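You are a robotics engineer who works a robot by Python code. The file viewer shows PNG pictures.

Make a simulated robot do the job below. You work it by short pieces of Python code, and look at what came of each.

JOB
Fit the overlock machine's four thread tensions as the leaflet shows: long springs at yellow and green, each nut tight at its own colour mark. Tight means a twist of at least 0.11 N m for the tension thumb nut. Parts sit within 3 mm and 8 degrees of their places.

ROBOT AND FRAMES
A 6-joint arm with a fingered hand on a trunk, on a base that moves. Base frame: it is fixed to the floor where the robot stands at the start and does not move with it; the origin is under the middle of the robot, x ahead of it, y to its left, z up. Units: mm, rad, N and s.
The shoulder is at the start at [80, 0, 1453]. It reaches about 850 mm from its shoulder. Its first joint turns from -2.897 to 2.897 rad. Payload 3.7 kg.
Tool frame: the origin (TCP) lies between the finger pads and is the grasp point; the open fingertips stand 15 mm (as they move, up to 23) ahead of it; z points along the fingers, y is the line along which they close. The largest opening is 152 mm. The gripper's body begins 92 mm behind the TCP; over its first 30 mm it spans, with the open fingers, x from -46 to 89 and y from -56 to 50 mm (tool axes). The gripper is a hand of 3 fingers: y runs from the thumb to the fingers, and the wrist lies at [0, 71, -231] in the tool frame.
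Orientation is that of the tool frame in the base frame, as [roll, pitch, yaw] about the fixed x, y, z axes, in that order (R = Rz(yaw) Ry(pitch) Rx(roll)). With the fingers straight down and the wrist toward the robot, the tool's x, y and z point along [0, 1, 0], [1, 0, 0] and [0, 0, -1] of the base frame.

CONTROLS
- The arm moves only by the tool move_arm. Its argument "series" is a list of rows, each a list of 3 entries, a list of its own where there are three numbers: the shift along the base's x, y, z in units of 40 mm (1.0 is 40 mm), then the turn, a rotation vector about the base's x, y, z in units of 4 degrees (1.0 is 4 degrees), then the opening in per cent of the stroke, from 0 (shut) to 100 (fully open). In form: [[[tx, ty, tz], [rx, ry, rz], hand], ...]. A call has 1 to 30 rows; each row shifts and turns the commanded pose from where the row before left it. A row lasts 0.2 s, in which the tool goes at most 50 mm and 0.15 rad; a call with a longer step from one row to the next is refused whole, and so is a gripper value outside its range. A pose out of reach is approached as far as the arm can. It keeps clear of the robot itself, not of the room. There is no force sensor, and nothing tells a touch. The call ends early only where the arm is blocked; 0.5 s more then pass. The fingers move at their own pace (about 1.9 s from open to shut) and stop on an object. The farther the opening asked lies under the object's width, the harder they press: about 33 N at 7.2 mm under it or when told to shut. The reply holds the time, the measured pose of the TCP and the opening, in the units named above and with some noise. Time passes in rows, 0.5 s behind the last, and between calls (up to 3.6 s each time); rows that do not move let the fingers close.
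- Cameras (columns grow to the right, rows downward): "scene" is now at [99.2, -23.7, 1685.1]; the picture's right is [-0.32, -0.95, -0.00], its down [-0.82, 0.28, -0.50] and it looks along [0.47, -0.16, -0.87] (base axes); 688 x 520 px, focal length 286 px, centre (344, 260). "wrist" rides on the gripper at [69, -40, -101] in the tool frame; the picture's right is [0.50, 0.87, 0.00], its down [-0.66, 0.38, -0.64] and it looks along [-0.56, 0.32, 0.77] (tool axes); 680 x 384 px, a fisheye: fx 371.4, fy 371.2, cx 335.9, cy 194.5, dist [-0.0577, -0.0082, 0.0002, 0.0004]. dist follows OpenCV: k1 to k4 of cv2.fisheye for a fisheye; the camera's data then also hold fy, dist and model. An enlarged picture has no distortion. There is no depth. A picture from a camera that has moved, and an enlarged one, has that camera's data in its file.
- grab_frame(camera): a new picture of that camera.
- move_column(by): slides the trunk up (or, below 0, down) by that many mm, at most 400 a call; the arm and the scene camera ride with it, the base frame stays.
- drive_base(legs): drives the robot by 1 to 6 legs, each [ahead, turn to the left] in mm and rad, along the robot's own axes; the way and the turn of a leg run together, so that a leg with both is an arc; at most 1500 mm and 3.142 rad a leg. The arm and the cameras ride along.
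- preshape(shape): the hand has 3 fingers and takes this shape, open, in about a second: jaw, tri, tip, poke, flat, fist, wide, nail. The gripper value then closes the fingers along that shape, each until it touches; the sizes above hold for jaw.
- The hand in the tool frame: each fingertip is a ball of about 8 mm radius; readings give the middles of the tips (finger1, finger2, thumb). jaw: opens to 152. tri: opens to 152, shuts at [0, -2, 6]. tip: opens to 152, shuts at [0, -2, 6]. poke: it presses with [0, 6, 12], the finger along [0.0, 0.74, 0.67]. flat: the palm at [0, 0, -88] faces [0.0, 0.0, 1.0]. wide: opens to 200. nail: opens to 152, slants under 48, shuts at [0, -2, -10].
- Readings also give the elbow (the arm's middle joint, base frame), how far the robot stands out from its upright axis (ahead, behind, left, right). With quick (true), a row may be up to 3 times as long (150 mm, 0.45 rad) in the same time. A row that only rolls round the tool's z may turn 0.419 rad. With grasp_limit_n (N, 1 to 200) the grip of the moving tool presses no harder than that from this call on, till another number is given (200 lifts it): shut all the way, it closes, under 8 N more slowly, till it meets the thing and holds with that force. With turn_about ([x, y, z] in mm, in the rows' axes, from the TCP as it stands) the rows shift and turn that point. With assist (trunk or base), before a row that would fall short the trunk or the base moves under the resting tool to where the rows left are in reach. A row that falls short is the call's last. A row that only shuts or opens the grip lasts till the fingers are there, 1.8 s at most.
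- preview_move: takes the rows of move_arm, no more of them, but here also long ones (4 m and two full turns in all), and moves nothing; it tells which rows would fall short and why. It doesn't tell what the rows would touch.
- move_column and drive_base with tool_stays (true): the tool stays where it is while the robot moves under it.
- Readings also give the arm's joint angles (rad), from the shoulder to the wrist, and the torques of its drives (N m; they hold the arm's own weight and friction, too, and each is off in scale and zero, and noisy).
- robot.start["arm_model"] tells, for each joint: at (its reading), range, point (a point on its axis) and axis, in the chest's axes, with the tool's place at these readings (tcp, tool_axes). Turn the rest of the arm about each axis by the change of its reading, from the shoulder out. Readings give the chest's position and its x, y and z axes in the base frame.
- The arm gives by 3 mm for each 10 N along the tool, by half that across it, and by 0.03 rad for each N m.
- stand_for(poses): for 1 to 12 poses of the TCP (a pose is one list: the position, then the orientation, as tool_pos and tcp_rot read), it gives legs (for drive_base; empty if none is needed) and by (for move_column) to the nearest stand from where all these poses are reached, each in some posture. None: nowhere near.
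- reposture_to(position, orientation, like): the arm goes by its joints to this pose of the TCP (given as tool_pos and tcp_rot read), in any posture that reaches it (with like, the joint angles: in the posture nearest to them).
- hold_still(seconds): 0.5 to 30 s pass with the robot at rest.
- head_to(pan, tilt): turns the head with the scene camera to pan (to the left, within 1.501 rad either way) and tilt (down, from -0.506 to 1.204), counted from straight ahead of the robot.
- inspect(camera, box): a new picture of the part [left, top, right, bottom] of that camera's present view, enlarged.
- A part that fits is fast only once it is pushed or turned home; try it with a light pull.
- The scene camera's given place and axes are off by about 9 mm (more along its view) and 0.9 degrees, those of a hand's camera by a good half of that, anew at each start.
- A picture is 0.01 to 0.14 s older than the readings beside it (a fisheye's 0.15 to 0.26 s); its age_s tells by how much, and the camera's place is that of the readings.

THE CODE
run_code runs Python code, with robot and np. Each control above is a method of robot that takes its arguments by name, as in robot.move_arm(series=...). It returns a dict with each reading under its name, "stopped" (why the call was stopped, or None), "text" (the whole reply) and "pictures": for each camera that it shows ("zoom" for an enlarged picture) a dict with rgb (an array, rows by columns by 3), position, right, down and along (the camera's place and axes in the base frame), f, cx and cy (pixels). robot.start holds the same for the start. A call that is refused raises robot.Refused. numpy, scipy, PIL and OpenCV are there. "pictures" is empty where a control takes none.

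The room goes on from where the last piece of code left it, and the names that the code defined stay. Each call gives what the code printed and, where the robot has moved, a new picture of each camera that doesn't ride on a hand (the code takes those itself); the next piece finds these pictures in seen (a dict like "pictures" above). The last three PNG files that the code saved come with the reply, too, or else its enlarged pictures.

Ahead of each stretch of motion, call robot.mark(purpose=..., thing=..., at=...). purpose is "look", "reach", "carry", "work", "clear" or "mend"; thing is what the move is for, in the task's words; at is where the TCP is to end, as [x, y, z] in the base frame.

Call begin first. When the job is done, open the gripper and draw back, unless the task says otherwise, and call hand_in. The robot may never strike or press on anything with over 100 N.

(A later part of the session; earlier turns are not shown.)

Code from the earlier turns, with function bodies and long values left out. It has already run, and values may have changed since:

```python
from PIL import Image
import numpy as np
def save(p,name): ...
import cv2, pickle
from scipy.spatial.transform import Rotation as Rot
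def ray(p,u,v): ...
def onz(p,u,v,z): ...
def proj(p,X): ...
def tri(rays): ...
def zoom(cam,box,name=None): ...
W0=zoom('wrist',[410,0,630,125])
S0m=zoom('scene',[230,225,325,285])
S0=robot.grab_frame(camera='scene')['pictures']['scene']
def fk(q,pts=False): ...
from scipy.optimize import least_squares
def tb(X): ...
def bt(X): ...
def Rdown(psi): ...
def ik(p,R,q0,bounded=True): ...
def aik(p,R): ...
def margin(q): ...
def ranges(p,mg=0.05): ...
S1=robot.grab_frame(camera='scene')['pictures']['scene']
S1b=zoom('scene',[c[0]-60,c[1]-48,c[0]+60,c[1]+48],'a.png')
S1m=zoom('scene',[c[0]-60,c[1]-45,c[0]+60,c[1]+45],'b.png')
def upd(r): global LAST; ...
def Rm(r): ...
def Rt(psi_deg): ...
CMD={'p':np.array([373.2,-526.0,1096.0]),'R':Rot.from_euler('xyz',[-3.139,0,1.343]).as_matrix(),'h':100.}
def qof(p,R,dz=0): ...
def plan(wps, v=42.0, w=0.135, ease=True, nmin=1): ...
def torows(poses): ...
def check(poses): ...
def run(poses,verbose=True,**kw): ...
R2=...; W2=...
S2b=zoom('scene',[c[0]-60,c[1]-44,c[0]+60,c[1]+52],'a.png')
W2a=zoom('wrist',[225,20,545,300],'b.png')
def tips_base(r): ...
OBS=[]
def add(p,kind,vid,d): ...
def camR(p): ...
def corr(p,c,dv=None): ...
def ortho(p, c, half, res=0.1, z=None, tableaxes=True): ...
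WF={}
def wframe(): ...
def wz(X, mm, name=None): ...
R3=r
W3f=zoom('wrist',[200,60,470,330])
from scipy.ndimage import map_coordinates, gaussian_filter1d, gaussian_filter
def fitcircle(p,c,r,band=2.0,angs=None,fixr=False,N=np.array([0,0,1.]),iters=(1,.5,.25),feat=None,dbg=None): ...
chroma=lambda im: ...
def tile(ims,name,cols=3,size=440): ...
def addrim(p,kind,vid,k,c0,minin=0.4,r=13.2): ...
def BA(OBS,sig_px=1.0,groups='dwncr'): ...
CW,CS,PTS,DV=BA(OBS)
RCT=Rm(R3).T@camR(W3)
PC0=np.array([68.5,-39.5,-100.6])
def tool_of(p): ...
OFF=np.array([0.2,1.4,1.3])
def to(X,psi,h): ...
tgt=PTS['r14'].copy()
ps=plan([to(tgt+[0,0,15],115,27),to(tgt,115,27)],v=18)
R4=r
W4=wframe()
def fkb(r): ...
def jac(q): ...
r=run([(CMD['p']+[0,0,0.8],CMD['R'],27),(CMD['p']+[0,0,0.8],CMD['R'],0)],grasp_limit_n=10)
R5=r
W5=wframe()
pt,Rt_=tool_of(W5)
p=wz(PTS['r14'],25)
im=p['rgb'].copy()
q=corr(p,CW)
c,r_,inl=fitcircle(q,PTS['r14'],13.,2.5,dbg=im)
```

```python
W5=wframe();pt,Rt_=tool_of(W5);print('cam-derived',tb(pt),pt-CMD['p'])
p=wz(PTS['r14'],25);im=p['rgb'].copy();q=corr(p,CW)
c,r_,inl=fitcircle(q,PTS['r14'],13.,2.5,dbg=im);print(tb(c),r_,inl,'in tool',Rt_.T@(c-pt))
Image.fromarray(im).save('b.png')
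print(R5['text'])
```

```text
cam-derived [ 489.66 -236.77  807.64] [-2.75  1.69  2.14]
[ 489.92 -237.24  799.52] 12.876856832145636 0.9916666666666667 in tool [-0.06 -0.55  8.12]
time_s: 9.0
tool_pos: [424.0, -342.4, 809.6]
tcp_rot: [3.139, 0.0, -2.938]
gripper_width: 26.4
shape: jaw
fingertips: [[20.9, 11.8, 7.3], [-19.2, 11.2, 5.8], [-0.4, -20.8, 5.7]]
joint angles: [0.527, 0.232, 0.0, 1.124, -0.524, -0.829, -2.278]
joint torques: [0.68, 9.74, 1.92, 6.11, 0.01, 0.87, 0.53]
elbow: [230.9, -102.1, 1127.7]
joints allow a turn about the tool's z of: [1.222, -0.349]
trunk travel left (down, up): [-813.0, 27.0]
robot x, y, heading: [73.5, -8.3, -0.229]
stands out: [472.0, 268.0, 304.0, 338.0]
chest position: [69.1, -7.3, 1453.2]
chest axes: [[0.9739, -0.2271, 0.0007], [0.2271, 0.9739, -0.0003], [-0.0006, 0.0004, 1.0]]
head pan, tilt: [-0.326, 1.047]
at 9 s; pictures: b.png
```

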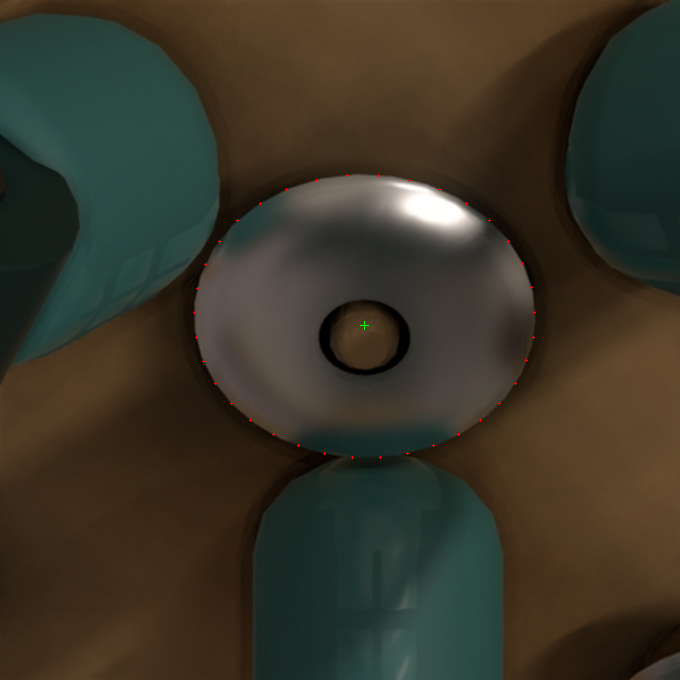

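```python
r=upd(robot.hold_still(seconds=0.5));print(r['time_s'],tb(r['tool_pos']),r['fingertips'],r['gripper_width'],r['joint torques'],r['chest position'])
W5=wframe();pt,Rt_=tool_of(W5);print('cam-derived',tb(pt),pt-CMD['p'],W5['age_s'])
p=wz(PTS['r14'],25);im=p['rgb'].copy();q=corr(p,CW)
c,r_,inl=fitcircle(q,PTS['r14'],13.,2.5,dbg=im);print(tb(c),r_,inl,'in tool',Rt_.T@(c-pt))
Image.fromarray(im).save('b.png')
```

```text
9.6 [ 491.2  -235.69  808.5 ] [[16.9, 10.2, 6.5], [-16.9, 9.8, 7.3], [-0.7, -18.5, 6.6]] 19.2 [1.12, 9.59, 1.94, 5.44, -0.4, 0.57, 0.32] [69.2, -7.4, 1453.2]
cam-derived [ 492.01 -236.81  808.47] [-0.47  1.1   2.97] 0.188
[ 492.11 -236.53  799.52] 12.936598572963408 0.7166666666666667 in tool [-0.2   0.19  8.95]
at 10 s; pictures: scene, b.png
```

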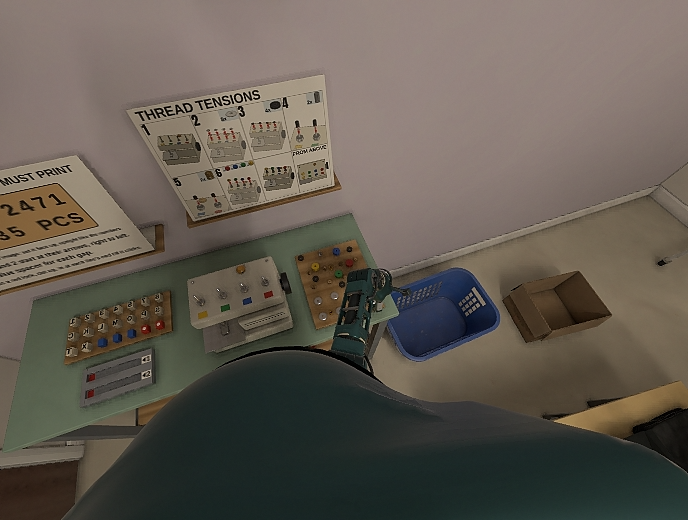

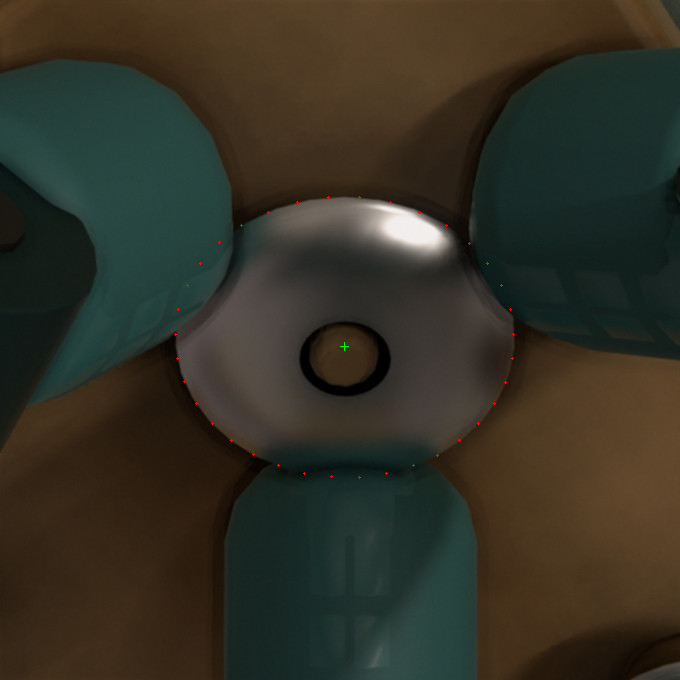

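```python
def camtool():
    # corrected wrist camera in the tool frame
    return PC0+RCT@CW[:3], RCT@Rot.from_rotvec(CW[3:]/1000).as_matrix()
def intool(p):
    # the same picture with its camera in 'flat tool' axes: x,y,z of the tool, z flipped to point up (x kept, y flipped)
    q=dict(p);pc,Rc=camtool();F=np.diag([1,-1,-1.]);q['position']=F@pc;q['right'],q['down'],q['along']=(F@Rc).T;return q
def wzt(Xt,mm,name=None):
    p=intool(WF['p']);X=np.array(Xt)*[1,-1,-1];u=proj(p,X);d=np.linalg.norm(X-p['position']);h=max(371*mm/d,20)
    return zoom('wrist',[max(u[0]-h,0),max(u[1]-h,0),min(u[0]+h,680),min(u[1]+h,384)],name)
robot.mark(purpose='carry',thing='tension disc',at=[float(x) for x in bt([560,85,1040])])
p0=CMD['p'].copy()
r=run([(p0+[0,0,z],CMD['R'],0) for z in (6,14,30,55)]);print(r['fingertips'],r['gripper_width'])
W6=wframe();p=wzt([0,0,8.5],25);im=p['rgb'].copy()
c,r_,inl=fitcircle(intool(p),[0,0,-8.5],13.,2.5,dbg=im);print(c*[1,-1,-1],r_,inl)
Image.fromarray(im).save('b.png')
```

```text
t 10.9 tcp(table) [ 490.89 -237.    862.  ] err [-1.61  1.18  1.5 ] mrad [-2.13 -2.49  0.51] w 18.2 chest [  70.3   -8.9 1452.1] stopped None
[[16.1, 8.5, 5.9], [-16.9, 9.8, 7.3], [-0.9, -17.7, 7.6]] 18.2
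[-0.31  0.54  8.5 ] 12.452495464803313 0.49166666666666664
at 11 s; pictures: scene, b.png
```

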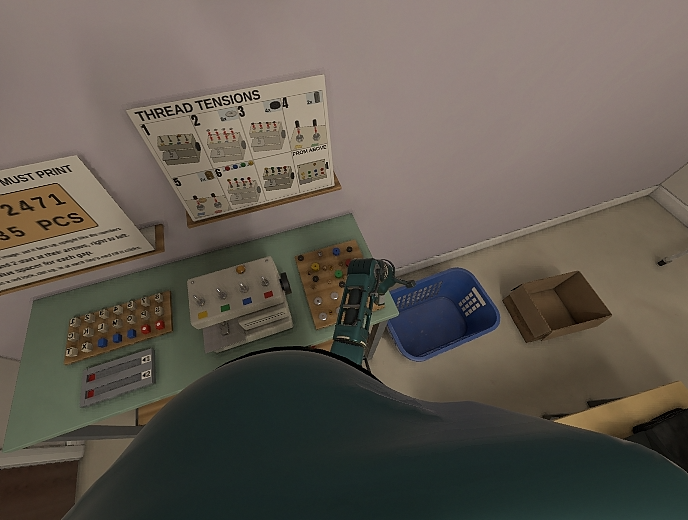

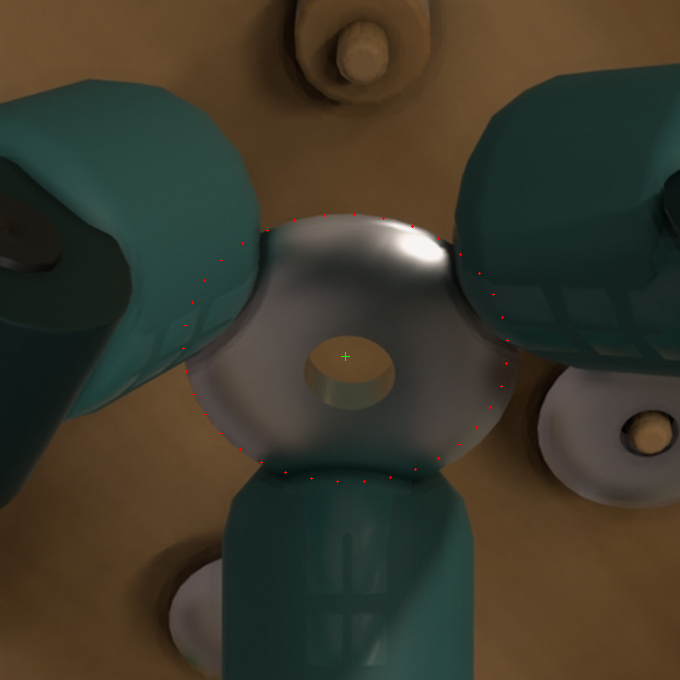

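```python
for a,b in [((56,214),(106,281)),((208,202),(240,241)),((362,198),(376,208)),((512,184),(501,173)),((61,138),(99,202)),((557,95),(526,78)),((86,357),(159,391)),((527,315),(537,274))]:
    X,e=tri([ray(corr(S0m,CS),*a),ray(corr(S1m,CS),*b)]);print(tb(X),e)
def rng(X,dz=0,mg=0.06):
    ok=[a for a in range(0,205,5) if margin(qof(bt(X),Rt(a),dz))>mg and qof(bt(X),Rt(a),dz)[6]<0];return (ok[0],ok[-1]) if ok else None
for X in [(492,-236,900),(510,-120,1000),(520,-60,1060),(560,0,1060),(560,82,1060),(560,82,1030),(560,82,980),(560,140,1050),(560,200,1050),(560,255,1050),(560,255,980)]:
    print(X,rng(X),rng(X,26))
```

```text
[576.59 251.59 995.86] [0.5836911645619733, 0.5836911645620684]
[582.96 194.41 988.03] [0.5485350445992909, 0.5485350445993544]
[587.29 134.69 977.16] [0.8421594780332553, 0.842159478033334]
[576.61  71.7  996.2 ] [0.4738722737202029, 0.473872273720213]
[654.36 274.3  940.21] [0.44159881271087204, 0.4415988127109143]
[664.92  57.88 934.52] [0.6979086929344331, 0.6979086929345714]
[545.7  254.76 935.07] [0.5201860262980909, 0.5201860262979856]
[547.83  72.08 941.02] [0.6675628701491284, 0.6675628701490931]
(492, -236, 900) (30, 135) (0, 135)
(510, -120, 1000) (85, 145) (75, 150)
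(520, -60, 1060) (110, 155) (105, 155)
(560, 0, 1060) (115, 165) (110, 165)
(560, 82, 1060) (125, 175) (120, 175)
(560, 82, 1030) (115, 175) (110, 175)
(560, 82, 980) (105, 175) (95, 180)
(560, 140, 1050) (125, 185) (120, 185)
(560, 200, 1050) (130, 190) (125, 190)
(560, 255, 1050) (130, 195) (125, 195)
(560, 255, 980) (110, 200) (95, 200)
at 11 s; pictures: none, as the robot has not moved
```

```python
ps=plan([to(bt([505,-185,980]),120,0),to(bt([525,-100,1055]),127,0),to(bt([545,-10,1068]),132,0)])
print(len(ps),check(ps))
r=run(ps,grasp_limit_n=7);R7=r;print(r['fingertips'],r['gripper_width'])
W7=wframe();save(W7,'a.png')
W7z=zoom('wrist',[290,120,530,360],'b.png')
```

```text
10 [0.57, 0.52, 0.48, 0.44, 0.43, 0.35, 0.25, 0.21, 0.18, 0.17]
t 13.4 tcp(table) [ 544.99   -9.54 1069.4 ] err [0.3  1.84 2.7 ] mrad [-0.04 -1.16 -0.2 ] w 18.3 chest [  70.7   -9.2 1452.1] stopped None
[[16.1, 8.5, 5.9], [-16.8, 10.1, 6.3], [0.1, -17.5, 5.6]] 18.3
at 13 s; pictures: scene, a.png, b.png
```

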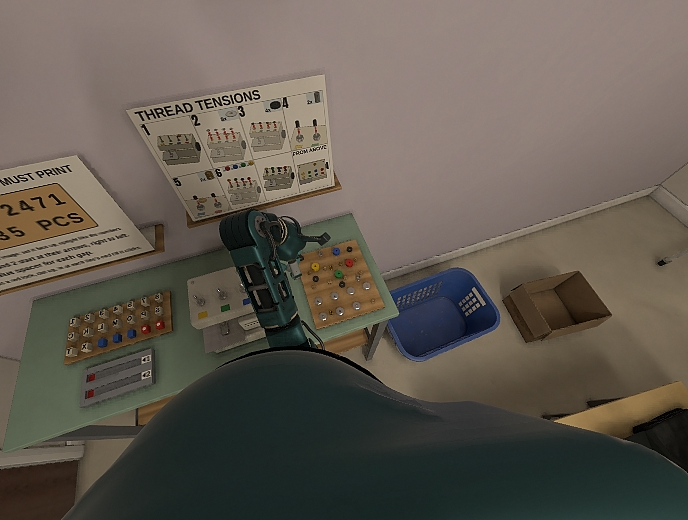

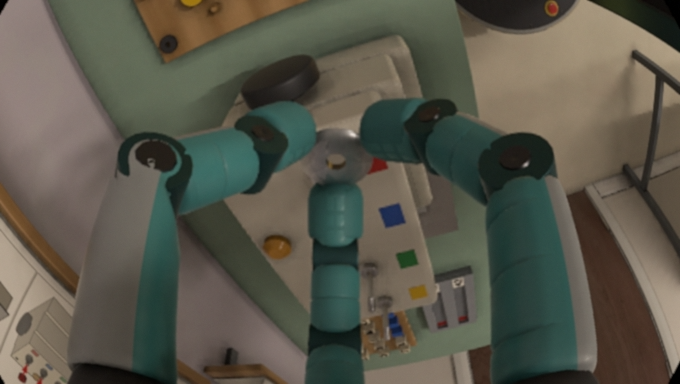

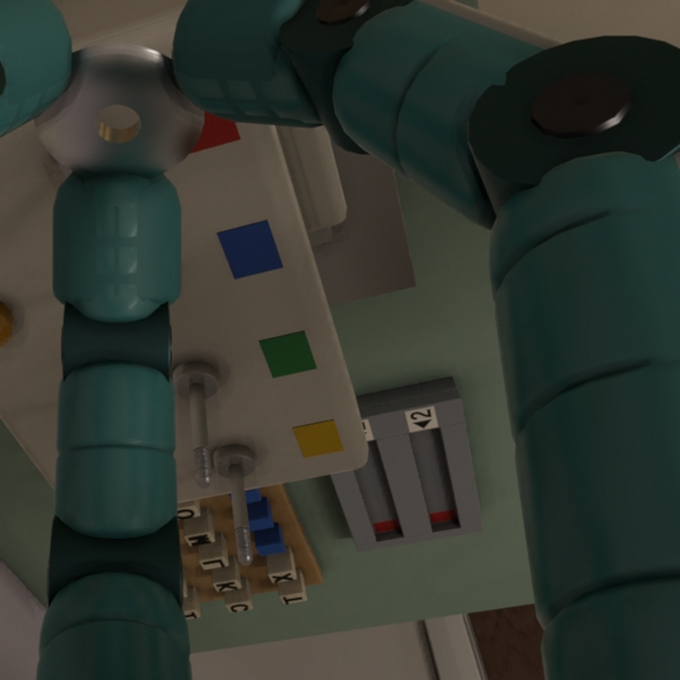

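```python
def blob(p,uv,rad=45,tol=0.16):
    im=gaussian_filter(np.asarray(p['rgb']).astype(float),(1,1,0));L=np.log(im+15);u,v=int(uv[0]),int(uv[1])
    ref=L[v-2:v+3,u-2:u+3].reshape(-1,3).mean(0);D=np.linalg.norm(L-ref,axis=2)
    yy,xx=np.mgrid[:D.shape[0],:D.shape[1]];rr=np.hypot(xx-u,yy-v)
    thr=0.5*np.median(D[(rr>rad)&(rr<rad+8)])
    n,lab=cv2.connectedComponents(((D<thr)&(rr<rad)).astype(np.uint8));m=lab==lab[v,u]
    # centroid on the horizontal plane
    ys,xs=np.nonzero(m);R=camR(p);d=(R@np.stack([(xs-p['cx'])/p['f'],(ys-p['cy'])/p['f'],np.ones(len(xs))])).T
    w=1/np.abs(d[:,2])**3;X=(d/-d[:,2:]*w[:,None]).sum(0)/w.sum()
    c=R.T@X;return (c[0]/c[2]*p['f']+p['cx'],c[1]/c[2]*p['f']+p['cy'])
for p,kind,vid,d,rad in [(S0m,'s','S0',dict(my=(86,357),mg=(234,343),mb=(381,329),mr=(527,315)),48),(S1m,'s','S1',dict(my=(159,391),mg=(288,351),mb=(414,312),mr=(537,274)),45),(W7z,'w','W7',dict(my=(318,438),mg=(288,354),mb=(250,249)),48)]:
    dd={k:blob(p,uv,rad) for k,uv in d.items()};print(dd);add(p,kind,vid,dd)
add(S1b,'s','S1',dict(ny=(220,177),ng=(346,216),nr=(405,156),nb=(334,92),wFL=(141,131),wML=(222,243),wFR=(405,83),wM=(365,273)))
for k in ['my','mg','mb','mr']: PTS[k]=onz(*[(o[0],o[4],o[5]) for o in OBS if o[3]==k][0],950)
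CW,CS,PTS,DV=BA(OBS,groups='dwncrm')
for k in ['my','mg','mb','mr','r14','cFL']:print(k,tb(PTS[k]))
W7s=zoom('wrist',[350,250,405,345],'a.png')
```

```text
{'my': (np.float64(85.49969256441068), np.float64(356.61710045582066)), 'mg': (np.float64(233.81924174799258), np.float64(342.64916966714605)), 'mb': (np.float64(380.53158481199483), np.float64(328.6855563348335)), 'mr': (np.float64(526.2824897658384), np.float64(314.84102161688423))}
{'my': (np.float64(158.47707461979041), np.float64(391.393526602828)), 'mg': (np.float64(287.63310780057486), np.float64(351.1240825141159)), 'mb': (np.float64(413.21880471173813), np.float64(311.94393349984006)), 'mr': (np.float64(535.6427792139323), np.float64(273.8259607374206))}
{'my': (np.float64(317.9350985857656), np.float64(438.5431657434055)), 'mg': (np.float64(287.634844071067), np.float64(354.2130654014874)), 'mb': (np.float64(249.99756591625822), np.float64(249.98176648002448))}
cw [ 1.54  2.44  5.09 -2.63 -8.83 -1.22] +- [0.84 2.34 2.77 1.9  3.36 3.5 ] cs [  5.59  -7.69  -3.38  10.39   3.67 -12.14] rms 0.40032267914428366
S0 [ 0.09 -0.11 -0.04 -0.33 -0.21 -0.42]
S1 [-0.06  0.07  0.09  0.21  0.03 -0.01]
S2 [ 0.01 -0.01 -0.01 -0.11  0.03  0.6 ]
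W0 [-0.01 -0.05 -0.29 -0.55  0.75  0.36]
W2 [-0.05 -0.26  0.5   0.99 -1.42 -2.07]
W3 [ 0.08  0.39 -0.16 -0.63  1.31  1.09]
W7 [-0.06 -0.02 -0.05 -0.18  0.16  0.1 ]
my [540.83 252.17 946.54]
mg [542.5  192.26 946.53]
mb [544.21 132.43 946.53]
mr [545.83  72.47 946.53]
r14 [ 492.75 -236.16  798.46]
cFL [746.67 -26.89 788.84]
at 13 s; pictures: a.png
```

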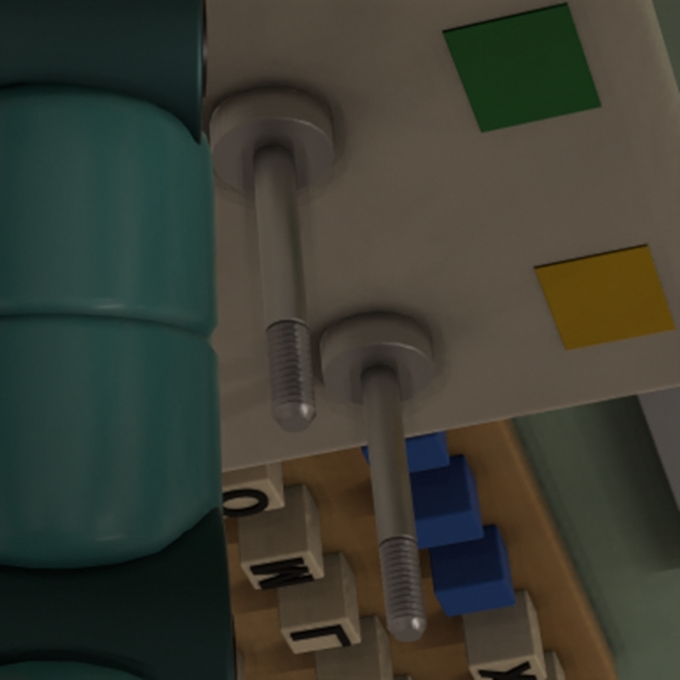

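```python
def crop(p,u,v,h=55,s=4,g=0.7):
    im=np.pad(p['rgb'],((100,100),(100,100),(0,0)))[int(v)+100-h:int(v)+100+h,int(u)+100-h:int(u)+100+h]
    return cv2.resize((255*(im/255.)**g).astype(np.uint8),None,fx=s,fy=s,interpolation=cv2.INTER_CUBIC)
C0=[(72,250),(222,236),(371,226),(517,214)];C1=[(130,302),(260,264),(388,229),(512,194)]
tile([crop(S0m,*c,s=3) for c in C0]+[crop(S1m,*c,s=3) for c in C1],'a.png',4,330)
```

```text
at 13 s; pictures: a.png
```

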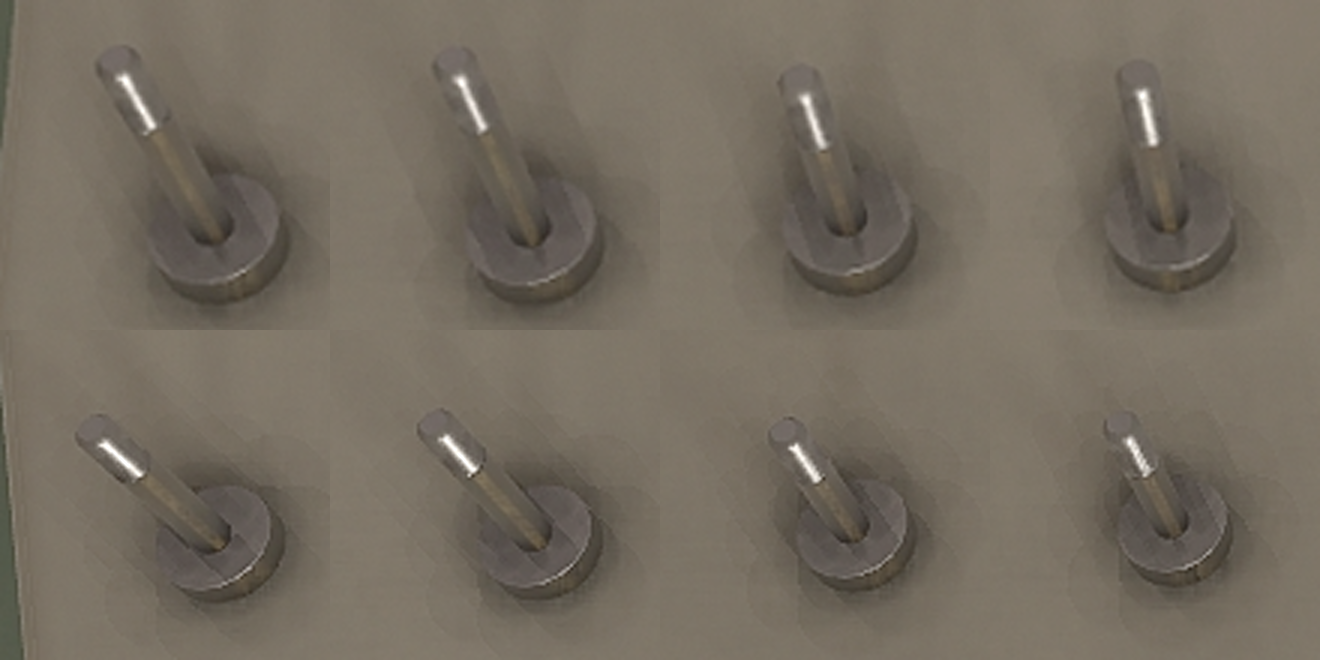

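```python
tips0=[(117,59),(453,61),(799,79),(1136,73)];col0=[(213,227),(531,229),(847,220),(1168,214)]
tips1=[(94,428),(435,422),(786,430),(1119,423)];col1=[(213,538),(535,537),(852,529),(1173,524)]
def un(c,i,row,uv): return (c[0]-55+(uv[0]-330*i+.5)/3-.5,c[1]-55+(uv[1]-330*row+.5)/3-.5)
q0=corr(S0m,CS,DV['S0']);q1=corr(S1m,CS,DV['S1']);q7=corr(W7s,CW,DV['W7'])
for i,k in enumerate('ygbr'):
    rt=[ray(q0,*un(C0[i],i,0,tips0[i])),ray(q1,*un(C1[i],i,1,tips1[i]))];rc=[ray(q0,*un(C0[i],i,0,col0[i])),ray(q1,*un(C1[i],i,1,col1[i]))]
    if k in 'yg':
        T=tri(rt+[ray(q7,*dict(g=(294,419),y=(408,630))[k])]);C=tri(rc+[ray(q7,*dict(g=(273,155),y=(379,375))[k])]);print(k,tb(T[0]),T[1],tb(C[0]),C[1])
    c=np.mean([o+d*(952.5-o[2])/d[2] for o,d in rc],0)
    zt=[tri([(o,d),(c,np.array([0,0,1.]))]) for o,d in rt]
    print('  ',k,tb(c),[tb(z[0]) for z in zt])
```

```text
y [578.47 252.75 995.75] [0.14937587242425887, 0.21795435292138515, 0.19173981766360723] [578.36 252.83 952.95] [0.07745094478564518, 0.16335481064689547, 0.09143238205089163]
   y [578.58 252.97 952.5 ] [array([578.58, 252.97, 995.6 ]), array([578.67, 252.84, 995.6 ])]
g [580.24 193.12 995.61] [0.23414982763986403, 0.28725459545242255, 0.072676469902112] [580.12 193.02 952.63] [0.11492724816399096, 0.21491086689376826, 0.10061602369161748]
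   g [580.14 193.04 952.5 ] [array([580.09, 193.16, 995.63]), array([580.2 , 192.94, 996.02])]
   b [581.77 133.24 952.5 ] [array([581.75, 133.32, 988.57]), array([581.84, 133.07, 989.  ])]
   r [583.63  73.31 952.5 ] [array([583.61,  73.45, 988.68]), array([583.62,  73.36, 988.86])]
at 13 s; pictures: none, as the robot has not moved
```

```python
ST={'y':bt([578.5,252.9,996]),'g':bt([580.1,193.0,996]),'b':bt([581.8,133.2,989]),'r':bt([583.6,73.4,989])}
ZC=952.5
OFF=np.array([-0.3,1.4,1.8])
tg=ST['r']+[0,0,34]
robot.mark(purpose='carry',thing='tension disc to the red stud',at=[float(x) for x in ST['r'][:2]]+[966.])
ps=plan([to(bt([575,55,1045]),132,0),to(tg,132,0)],v=35);print(check(ps))
r=run(ps);R8=r;print(r['fingertips'],r['gripper_width'])
W8=wframe();pt,Rt_=tool_of(W8);print('cam-derived',pt-CMD['p'])
W8s=wzt([0,0,38],32,'a.png');W8d=wzt([0,0,8.5],16,'b.png')
```

```text
[0.18, 0.19, 0.21, 0.25, 0.28]
t 14.9 tcp(table) [ 584.88   72.38 1021.2 ] err [0.71 0.11 0.  ] mrad [ 1.88 -0.11 -0.19] w 18.3 chest [  70.6   -8.9 1452.1] stopped None
[[15.2, 10.4, 5.7], [-16.0, 9.0, 6.8], [0.1, -17.5, 5.6]] 18.3
cam-derived [1.03 0.34 0.53]
at 15 s; pictures: scene, a.png, b.png
```

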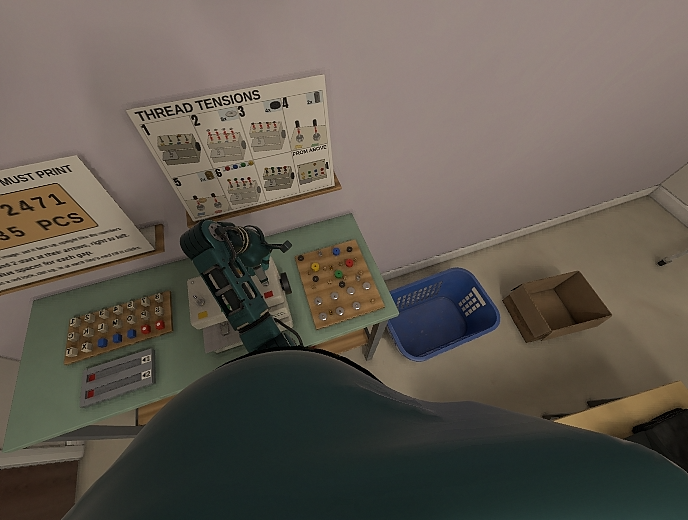

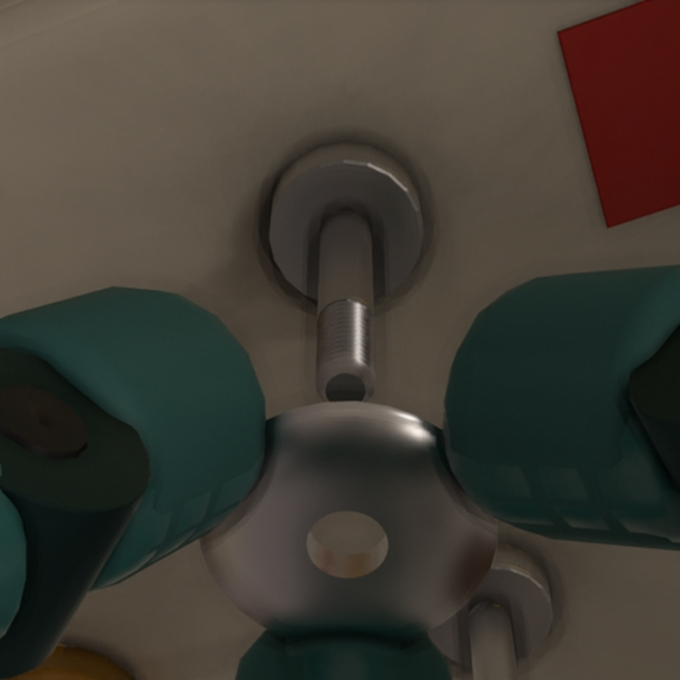

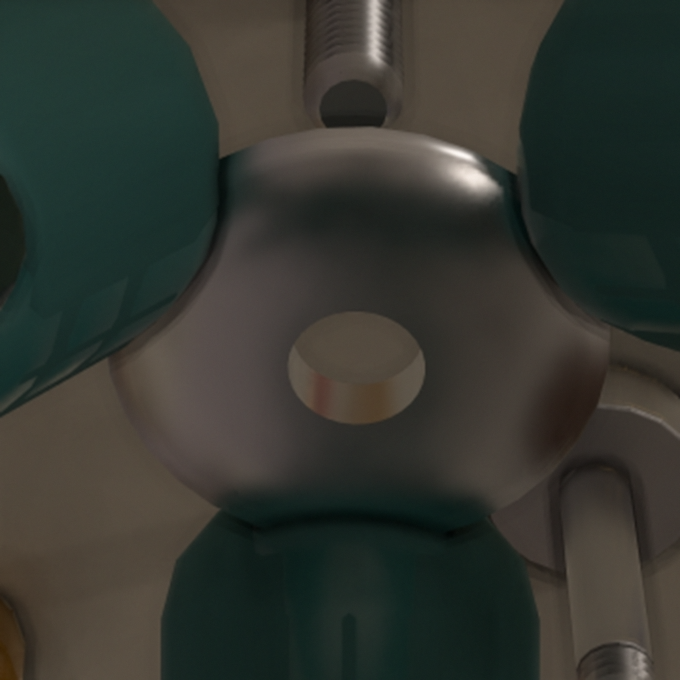

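```python
def circ(c,r,angs,n=None):
    a=np.radians(np.array(angs,float));n=np.array([0,0,1.]) if n is None else n/np.linalg.norm(n)
    e1=np.array([1.,0,0])-n*n[0];e1/=np.linalg.norm(e1);e2=np.cross(n,e1)
    return c+r*(np.cos(a)[:,None]*e1+np.sin(a)[:,None]*e2), -np.sin(a)[:,None]*e1+np.cos(a)[:,None]*e2
def sil(cam,c,r,zs,n=None,sides=(1,-1)):
    n=np.array([0,0,1.]) if n is None else n/np.linalg.norm(n)
    d=cam-c;d=d-n*(d@n);D=np.linalg.norm(d);d/=D;s=np.cross(n,d);k=r/D
    P=np.array([c+n*z+r*(k*d+sg*np.sqrt(1-k*k)*s) for sg in sides for z in zs]);return P,np.tile(n,(len(P),1))
def cat(L): return np.vstack([l[0] for l in L]),np.vstack([l[1] for l in L])
def fitmodel(p,fn,x0,sig,search=(1.5,0.8,0.4,0.25),dbg=None,xp=None):
    img=gaussian_filter(np.log(np.asarray(p['rgb']).astype(float)+20),(1,1,0));x=np.array(x0,float);xp=np.array(x0 if xp is None else xp,float);sig=np.array(sig,float)
    for mm in search:
        P,T=fn(x);sc=p['f']/np.mean((P-p['position'])@p['along']);u=proj(p,P);t=proj(p,P+0.01*T)-u;t/=np.linalg.norm(t,axis=1)[:,None];n=np.c_[-t[:,1],t[:,0]]
        h=mm*sc;s=np.arange(-h-4,h+4.01,0.25);U=u[:,None,:]+n[:,None,:]*s[None,:,None]
        V=np.stack([np.mean([map_coordinates(img[...,ch],[U[...,1]+o*t[:,1:2],U[...,0]+o*t[:,0:1]],order=1,mode='nearest') for o in (-2,0,2)],0) for ch in range(3)],-1)
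        G=np.linalg.norm(gaussian_filter1d(V,4,axis=1,order=1,mode='nearest'),axis=2);G[:,np.abs(s)>h]=0
        G=G*np.exp(-0.5*(s/(1.2*h))**2)
        j=G.argmax(1);E=u+n*s[j][:,None];g=G.max(1);H,Wd=img.shape[:2]
        w=np.clip(g/0.004,0,1)*((u[:,0]>2)&(u[:,0]<Wd-3)&(u[:,1]>2)&(u[:,1]<H-3))
        def f(x):
            e=((proj(p,fn(x)[0])-E)*n).sum(1)/sc;c=max(0.06,mm*0.2)
            return np.r_[w*np.sign(e)*np.sqrt(np.log1p((e/c)**2))*c/0.06,(x-xp)/sig]
        sol=least_squares(f,x,x_scale=np.minimum(sig,1));x=sol.x
    e=((proj(p,fn(x)[0])-E)*n).sum(1)/sc;inl=float(np.mean((np.abs(e)<0.1)&(w>0.3)))
    if dbg is not None:
        for a in proj(p,fn(x)[0]): cv2.circle(dbg,(int(round(a[0])),int(round(a[1]))),1,(255,0,0),-1)
    return x,inl
def bright(p,g=0.7): return (255*(np.asarray(p['rgb'])/255.)**g).astype(np.uint8).copy()
def nrm(a,b): return np.array([a,b,1.])/np.sqrt(1+a*a+b*b)
AZ=29.
GAPS=np.r_[np.arange(12,49,3),np.arange(135,172,3),np.arange(248,285,3)]
def disc_fn(x):
    c=x[:3];n=nrm(x[3],x[4]);rh,ht,hb=x[5:8]
    return cat([circ(c,13,GAPS,n),circ(c+n*ht,rh,np.arange(0,360,8),n),circ(c-n*hb,rh,AZ+180+np.arange(-48,49,8),n)])
q=intool(W8d);im=bright(W8d)
xd,inl=fitmodel(q,disc_fn,[-.5,.3,-8.5,0,0,3.5,1.5,1.5],[3,3,3,.1,.1,.3,.3,.3],dbg=im);print(xd,xd[3:5]*57.3,inl)
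q=intool(W8s);im2=bright(W8s)
def stud_fn(x,cam=q['position']):
    c=x[:3];L,rc,rt,rs=x[3:7];n=nrm(x[7],x[8])
    return cat([circ(c-n*L,rc,AZ+np.arange(-150,151,6),n),circ(c,rt,AZ+np.arange(-110,111,10),n),sil(cam,c,rs,np.arange(-33,-3,1.5),n)])
xs,inl=fitmodel(q,stud_fn,[0,0,-33,36.3,9,2,3,0,0],[3,3,3,1,1,.5,.3,.003,.003],search=(2,1,.5,.25),dbg=im2);print(xs,inl)
tile([im,im2],'a.png',2,680)
```

```text
[ -0.7   -1.36 -10.13  -0.     0.02   3.51   1.78   1.8 ] [-0.22  1.  ] 0.9896907216494846
[ -0.44  -0.84 -34.03  35.74   8.8    1.95   3.02   0.    -0.  ] 0.7631578947368421
at 15 s; pictures: a.png
```

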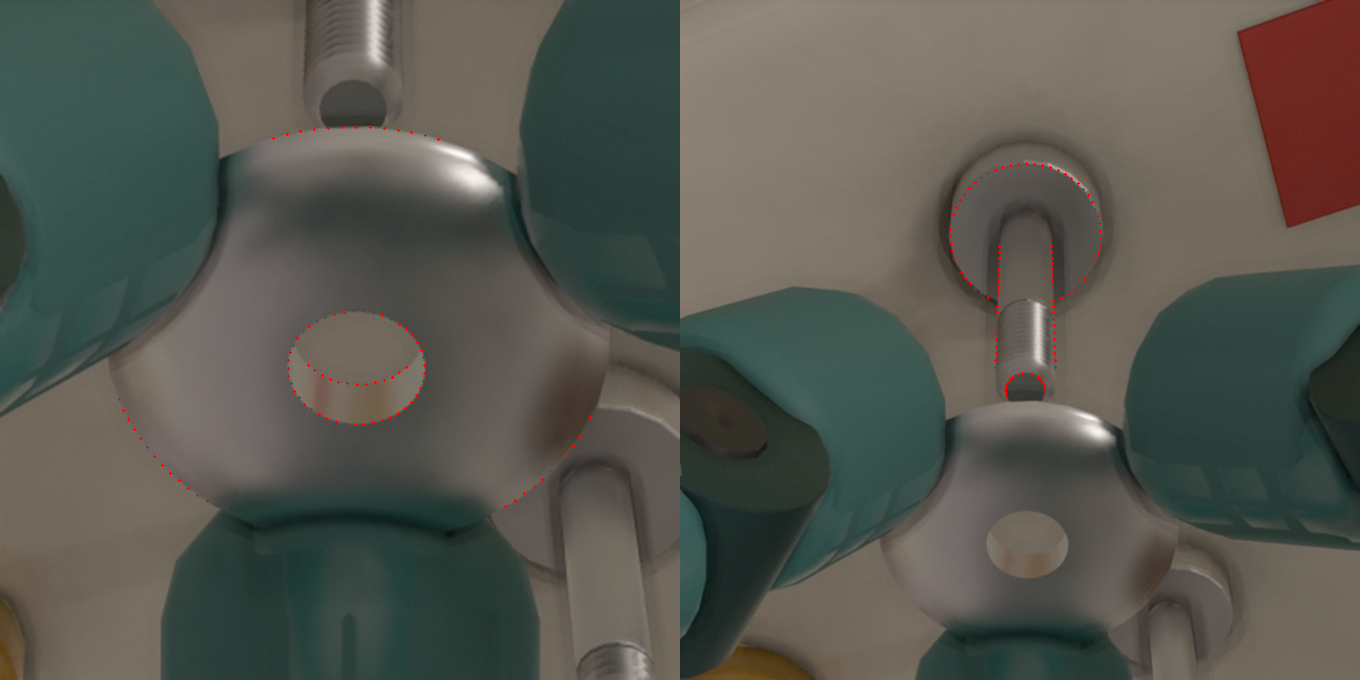

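```python
FL=np.diag([1,-1,-1.])
def f2b(v): return CMD['R']@FL@np.array(v,float)
SC={}  # stud tips in commanded coordinates
SC['r']=CMD['p']+f2b(xs[:3]);print(tb(SC['r']),SC['r']-ST['r'])
tg=SC['r']-f2b(xd[:3]);  # tip at the disc's middle
p0=CMD['p'].copy()
r=run([(np.r_[tg[:2],tg[2]+dz],CMD['R'],0) for dz in (14,6,2.5,1.5)])
W9=wframe();W9d=wzt([0,0,14],22);im=bright(W9d)
x2,inl=fitmodel(intool(W9d),disc_fn,xd,[3,3,3,.1,.1,.1,.1,.1],dbg=im);print(x2,inl)
W9s=wzt([0,0,42],18);q=intool(W9s);im2=bright(W9s)
def col_fn(x,cam=q['position']):
    c=x[:3];return cat([circ(c-[0,0,35.8],8.8,AZ+np.arange(-150,151,6)),sil(cam,c,3,np.arange(-33,-22,1.5))])
x3,inl=fitmodel(q,col_fn,[xd[0],xd[1],-11.6],[3,3,1],dbg=im2);print(x3,inl)
tile([im,im2],'a.png',2,680)
```

```text
[583.98  73.02 987.17] [ 0.29 -0.45 -1.83]
t 16.2 tcp(table) [584.75  71.63 999.9 ] err [ 0.39 -0.    1.1 ] mrad [ 2.84 -1.86 -0.19] w 18.4 chest [  70.5   -9.1 1452.1] stopped None
[-0.35 -1.29 -9.76 -0.    0.01  3.51  1.79  1.74] 0.9587628865979382
[ -0.27  -1.59 -12.07] 0.7611940298507462
at 16 s; pictures: scene, a.png
```

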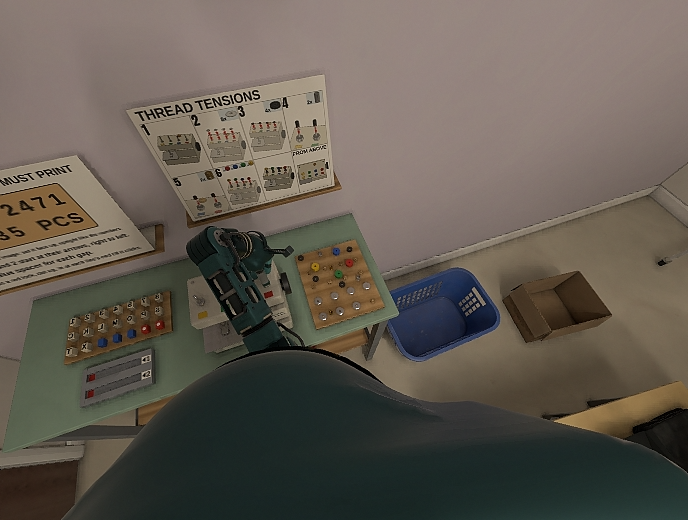

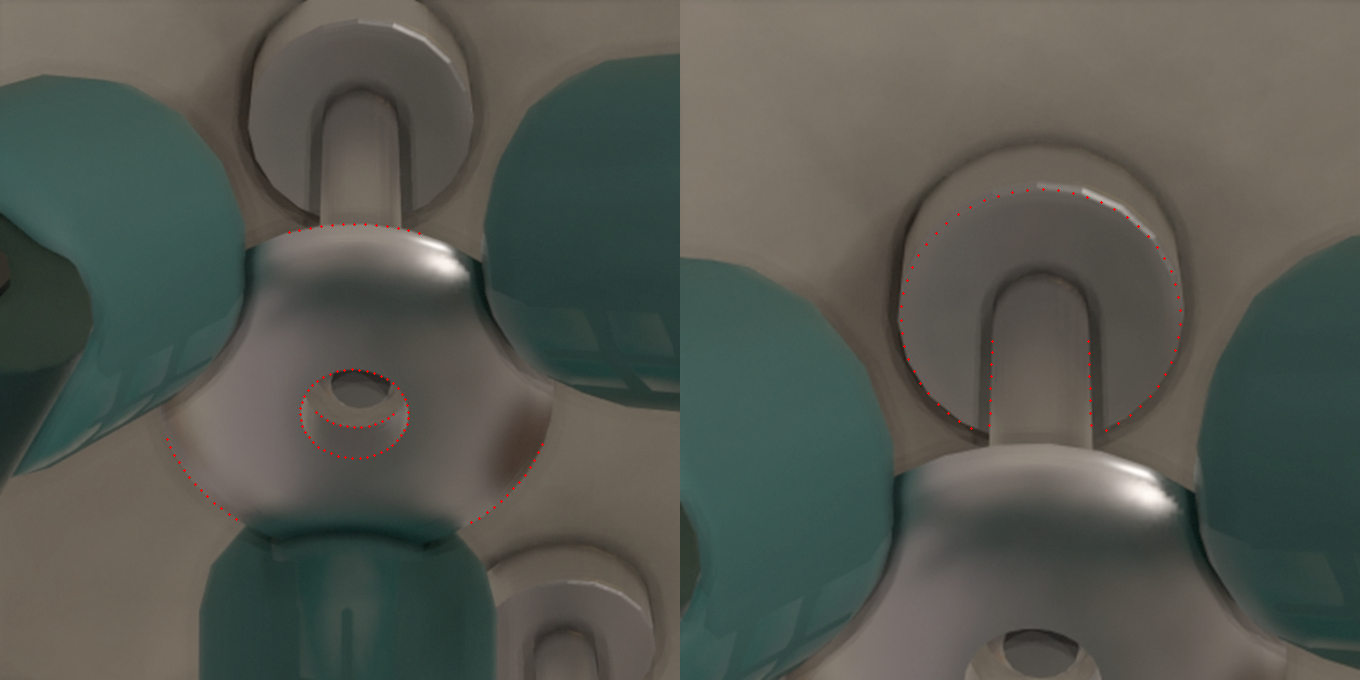

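```python
xy=CMD['p'][:2]+f2b([0.05,-0.2,0])[:2];z0=CMD['p'][2]
r=run([(np.r_[xy,z],CMD['R'],0) for z in (z0-4,z0-11,z0-20,z0-28,965.5)]);print(r['fingertips'],r['gripper_width'])
wframe();a=wzt([0,0,10],25)
robot.mark(purpose='clear',thing='tension disc',at=[float(xy[0]),float(xy[1]),1020.])
r=run([(CMD['p'],CMD['R'],27)]);print(r['fingertips'],r['gripper_width'])
r=run([(np.r_[xy,z],CMD['R'],27) for z in (975,997,1020)])
wframe();b=wzt([0,0,50],28)
tile([bright(a),bright(b)],'a.png',2,680)
```

```text
t 17.7 tcp(table) [583.26  72.72 966.4 ] err [-0.67  1.24  0.9 ] mrad [ 1.88 -0.11 -0.19] w 19.1 chest [  70.3   -9.  1452.1] stopped None
[[17.6, 9.1, 6.0], [-16.4, 10.1, 5.9], [0.1, -17.5, 5.6]] 19.1
t 18.9 tcp(table) [583.45  72.76 966.6 ] err [-0.47  1.24  1.1 ] mrad [ 2.84 -1.86 -0.19] w 40.4 chest [  70.4   -9.  1452.1] stopped None
[[24.9, 13.9, 6.3], [-25.6, 15.2, 5.5], [-0.6, -29.1, 6.0]] 40.4
t 19.9 tcp(table) [ 583.04   72.36 1022.4 ] err [-0.97  0.94  2.4 ] mrad [ 0.92 -2.92 -0.2 ] w 40.3 chest [  70.5   -9.  1452.1] stopped None
at 20 s; pictures: scene, a.png
```

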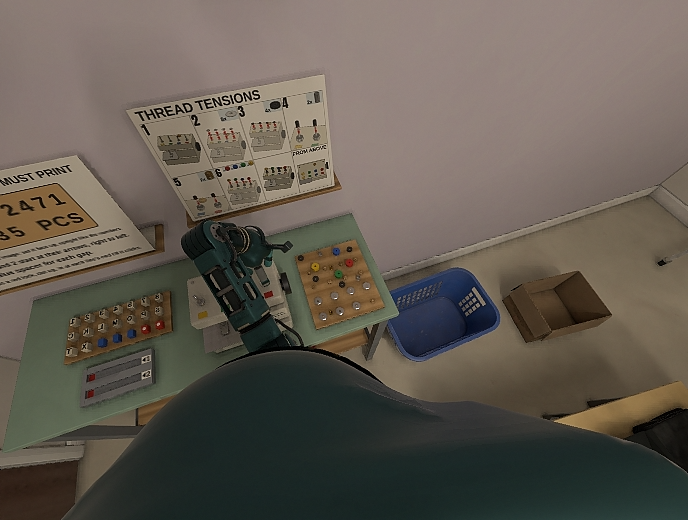

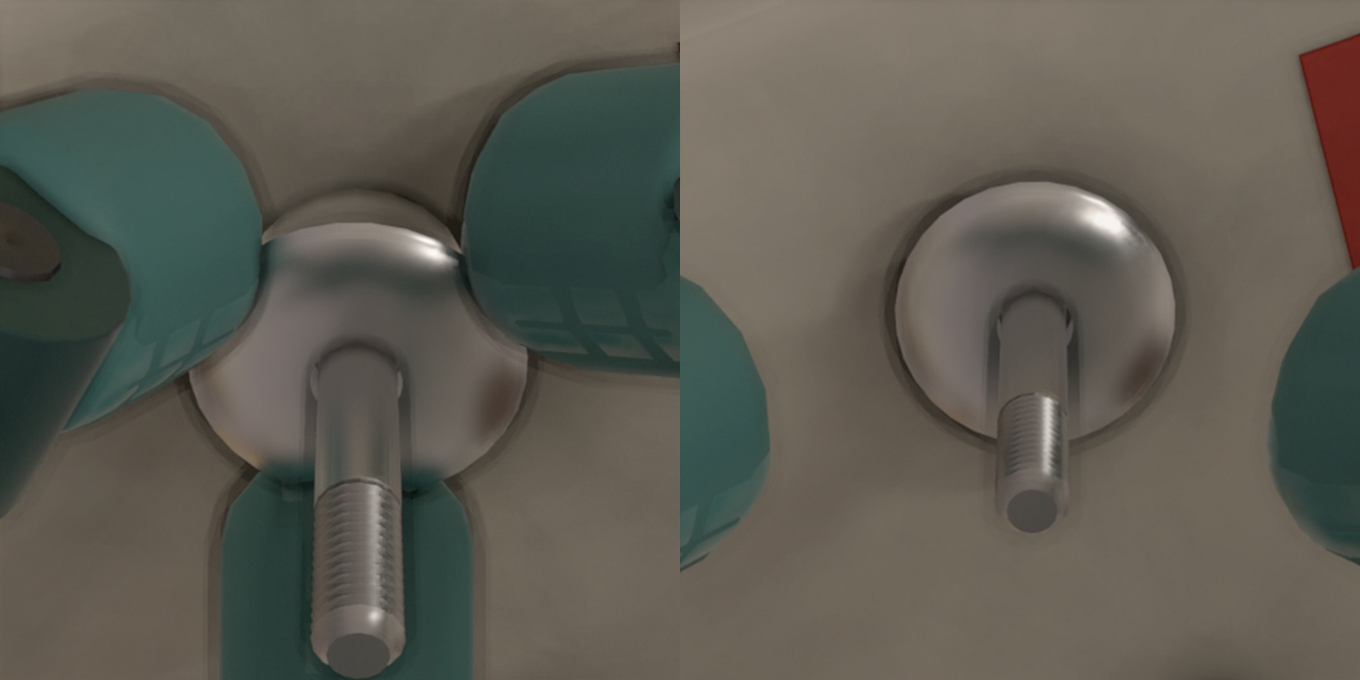

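```python
def capfit(W,uv):
    q=intool(W);o,d=ray(q,*uv);e=np.array([np.cos(np.radians(-30)),np.sin(np.radians(-30)),0]);n=np.array([-e[1],e[0],0])
    X=o+d*(10.5-o@n)/(d@n);return X@e,X[2]
print('open41 mid',capfit(W4,(538,153)),'distal',capfit(W4,(456,106)),'outer',capfit(W4,(578,165)))
print('held mid',capfit(W7,(514,160)),'distal',capfit(W7,(430,113)),'outer',capfit(W7,(554,170)))
print('open71 mid',capfit(W2,(583,148)),'outer',capfit(W2,(620,160)))
# handwheel centre (outer face) from W2a and the scene
qw=corr(W2a,CW);qs=corr(S1m,CS)
for lat in (0,5,10,15,20):
    out=[]
    for q,uv in [(qw,(478,628)),(qw,(428,630)),(qw,(470,577)),(qs,(650,205)),(qs,(633,148)),(qs,(668,262))]:
        o,d=ray(q,*uv);o=tb(o);d=tb(d);out.append(o+d*(lat-o[1])/d[1])
    print(lat,out)
qa=corr(S0,CS);qb=corr(S1,CS)
print('shelf',[ (tb(tri([ray(qa,*a),ray(qb,*b)])[0])) for a,b in [((390,180),(342,190)),((244,190),(188,227))]])
qc=corr(W0,CW);print('wall edge',tb(onz(qb,352,213,778)),tb(onz(qc,230,628,778)))
for dep in (790,810,830): 
    o,d=ray(qb,342,190);o=tb(o);d=tb(d);print(o+d*(dep-o[0])/d[0])
```

```text
open41 mid (np.float64(55.54913273092397), np.float64(41.15765608429905)) distal (np.float64(44.481385627914726), np.float64(10.820030031958737)) outer (np.float64(61.57087359098429), np.float64(49.163551831871395))
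held mid (np.float64(50.00856555950505), np.float64(40.06765992232957)) distal (np.float64(36.991617951727406), np.float64(8.537828294984806)) outer (np.float64(56.39789273677148), np.float64(47.57178279524994))
open71 mid (np.float64(65.07038580641266), np.float64(45.515223341224605)) outer (np.float64(70.50716500744056), np.float64(53.03365409616829))
0 [array([598.6 ,   0.  , 877.15]), array([632.73,   0.  , 863.6 ]), array([591.98,   0.  , 840.2 ]), array([ 441.16,    0.  , 1183.08]), array([ 454.32,    0.  , 1201.16]), array([ 431.14,    0.  , 1156.73])]
5 [array([600.44,   5.  , 874.08]), array([635.03,   5.  , 860.35]), array([593.74,   5.  , 836.64]), array([ 498.92,    5.  , 1073.17]), array([ 514.92,    5.  , 1095.16]), array([ 486.73,    5.  , 1041.12])]
10 [array([602.29,  10.  , 871.02]), array([637.32,  10.  , 857.11]), array([595.5 ,  10.  , 833.09]), array([556.68,  10.  , 963.26]), array([575.51,  10.  , 989.15]), array([542.32,  10.  , 925.51])]
15 [array([604.14,  15.  , 867.95]), array([639.62,  15.  , 853.86]), array([597.26,  15.  , 829.54]), array([614.43,  15.  , 853.35]), array([636.11,  15.  , 883.15]), array([597.91,  15.  , 809.91])]
20 [array([605.99,  20.  , 864.88]), array([641.91,  20.  , 850.62]), array([599.02,  20.  , 825.98]), array([672.19,  20.  , 743.44]), array([696.71,  20.  , 777.14]), array([653.5,  20. , 694.3])]
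shelf [array([ 835.8 , -238.4 ,  976.54]), array([875.1 , 280.84, 929.82])]
wall edge [ 885.31 -298.86  778.  ] [ 888.25 -293.65  778.  ]
[ 790.   -224.21 1025.93]
[ 810.   -230.73 1004.32]
[ 830.   -237.26  982.71]
at 20 s; pictures: none, as the robot has not moved
```

```python
qs=corr(S2b,CS,DV['S2']);q2=corr(W2a,CW,DV['W2']);q0=corr(W0,CW,DV['W0']);q3=corr(W3f,CW,DV['W3'])
for k,rr in dict(sA=[(qs,246,79),(q0,413,323)],sB=[(qs,453,213),(q2,264,361),(q0,129,280),(q3,64,408)],bA=[(qs,304,157),(q2,264,483),(q0,319,260),(q3,98,623)],bB=[(qs,304,401),(q2,514,388),(q3,626,521)]).items():
    X,e=tri([ray(*a) for a in rr]);PTS[k]=X;print(k,tb(X),np.array(e))
ZB=788.8
OB={}
for i,uv in enumerate([(210,263),(297,237),(383,211),(466,186)]): OB['p2%d'%i]=(tb(onz(qs,*uv,ZB+8)),7,12)
for i,uv in enumerate([(186,188),(272,163),(355,139),(436,115)]): OB['p1%d'%i]=(tb(onz(qs,*uv,ZB+8)),5.5,15)
for k in PTS:
    if k[0]=='r':OB[k]=(tb(PTS[k]),13,12)
    if k[0]=='n':OB[k]=(tb(PTS[k]),13,19)
    if k[0]=='w':OB[k]=(tb(PTS[k]),10.5,5.5)
    if k[0] in 'sb':OB[k]=(tb(PTS[k]),5.7,PTS[k][2]-ZB)
for k,v in OB.items():print(k,v)
def clearance(k,psi,width,zt=18):
    # least gap between the three fingers (chain of balls) and the other things; zt = TCP height over the board
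    c=OB[k][0];rt=width/2+8;best=(99,None)
    chain=[(rt+1.5,-7.5,10.5),(rt+8,1,10.5),(rt+16,10,11),(rt+20,24,11),(37+rt*0.65,41,12)]
    for a in np.radians([psi-60,psi+60,psi+180]):
        for rr,z,rad in chain:
            P=c[:2]+rr*np.array([np.cos(a),np.sin(a)]);z=z+zt
            for j,(o,ro,h) in OB.items():
                if j==k:continue
                d=np.hypot(max(np.linalg.norm(P-o[:2])-ro,0),max(z-h,0))-rad
                if d<best[0]:best=(d,j)
    return best
for k in ['r13','r12','r11','r24','r23','r22','r21']:
    c=OB[k][0];print(k,rng((c[0],c[1],807)),rng((c[0],c[1],850)),[(p,round(clearance(k,p,41)[0])) for p in range(90,160,10)])
```

```text
sA [ 722.17 -118.79  809.17] [0.35 0.35]
sB [ 585.37 -217.63  808.81] [0.33 0.78 0.53 0.33]
bA [ 656.13 -139.91  802.84] [0.67 0.76 1.42 0.23]
bB [495.29 -91.18 801.67] [0.74 0.36 0.73]
p20 (array([604.33, -61.17, 796.8 ]), 7, 12)
p21 (array([ 605.01, -119.03,  796.8 ]), 7, 12)
p22 (array([ 605.9 , -177.44,  796.8 ]), 7, 12)
p23 (array([ 606.72, -234.92,  796.8 ]), 7, 12)
p10 (array([661.31, -60.24, 796.8 ]), 5.5, 15)
p11 (array([ 662.08, -118.86,  796.8 ]), 5.5, 15)
p12 (array([ 662.74, -176.53,  796.8 ]), 5.5, 15)
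p13 (array([ 663.82, -234.03,  796.8 ]), 5.5, 15)
nb (array([ 712.39, -177.23,  807.43]), 13, 19)
ng (array([ 619.73, -156.76,  807.41]), 13, 19)
nr (array([ 650.83, -207.24,  807.43]), 13, 19)
ny (array([673.05, -87.35, 807.37]), 13, 19)
r11 (array([490.07, -62.77, 798.46]), 13, 12)
r12 (array([ 490.98, -120.61,  798.47]), 13, 12)
r13 (array([ 491.86, -178.33,  798.47]), 13, 12)
r14 (array([ 492.75, -236.16,  798.46]), 13, 12)
r21 (array([546.99, -61.7 , 798.49]), 13, 12)
r22 (array([ 547.93, -119.8 ,  798.47]), 13, 12)
r23 (array([ 548.81, -177.6 ,  798.48]), 13, 12)
r24 (array([ 549.83, -235.49,  798.47]), 13, 12)
wFL (array([730.77, -46.68, 794.24]), 10.5, 5.5)
wFR (array([ 712.4 , -228.62,  794.19]), 10.5, 5.5)
wM (array([ 583.1 , -157.98,  794.18]), 10.5, 5.5)
wML (array([632.08, -76.46, 794.18]), 10.5, 5.5)
sA (array([ 722.17, -118.79,  809.17]), 5.7, np.float64(20.367644740516766))
sB (array([ 585.37, -217.63,  808.81]), 5.7, np.float64(20.010733023805756))
bA (array([ 656.13, -139.91,  802.84]), 5.7, np.float64(14.041607105679077))
bB (array([495.29, -91.18, 801.67]), 5.7, np.float64(12.867643433966009))
r13 (25, 145) (10, 140) [(90, 0), (100, 1), (110, 4), (120, 9), (130, 5), (140, 2), (150, 0)]
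r12 (0, 150) (35, 150) [(90, 0), (100, 1), (110, 0), (120, -5), (130, -10), (140, -10), (150, -10)]
r11 (0, 160) (50, 160) [(90, -10), (100, -10), (110, -10), (120, -6), (130, -1), (140, 4), (150, 9)]
r24 (90, 140) (60, 140) [(90, -10), (100, -7), (110, 0), (120, 0), (130, 1), (140, 2), (150, 0)]
r23 (75, 145) (45, 145) [(90, -6), (100, -5), (110, -4), (120, 0), (130, -2), (140, -1), (150, 0)]
r22 (65, 155) (25, 150) [(90, 0), (100, 1), (110, 1), (120, 0), (130, 1), (140, 2), (150, 1)]
r21 (60, 160) (0, 160) [(90, 1), (100, 2), (110, 1), (120, 0), (130, 1), (140, 4), (150, 7)]
at 20 s; pictures: none, as the robot has not moved
```

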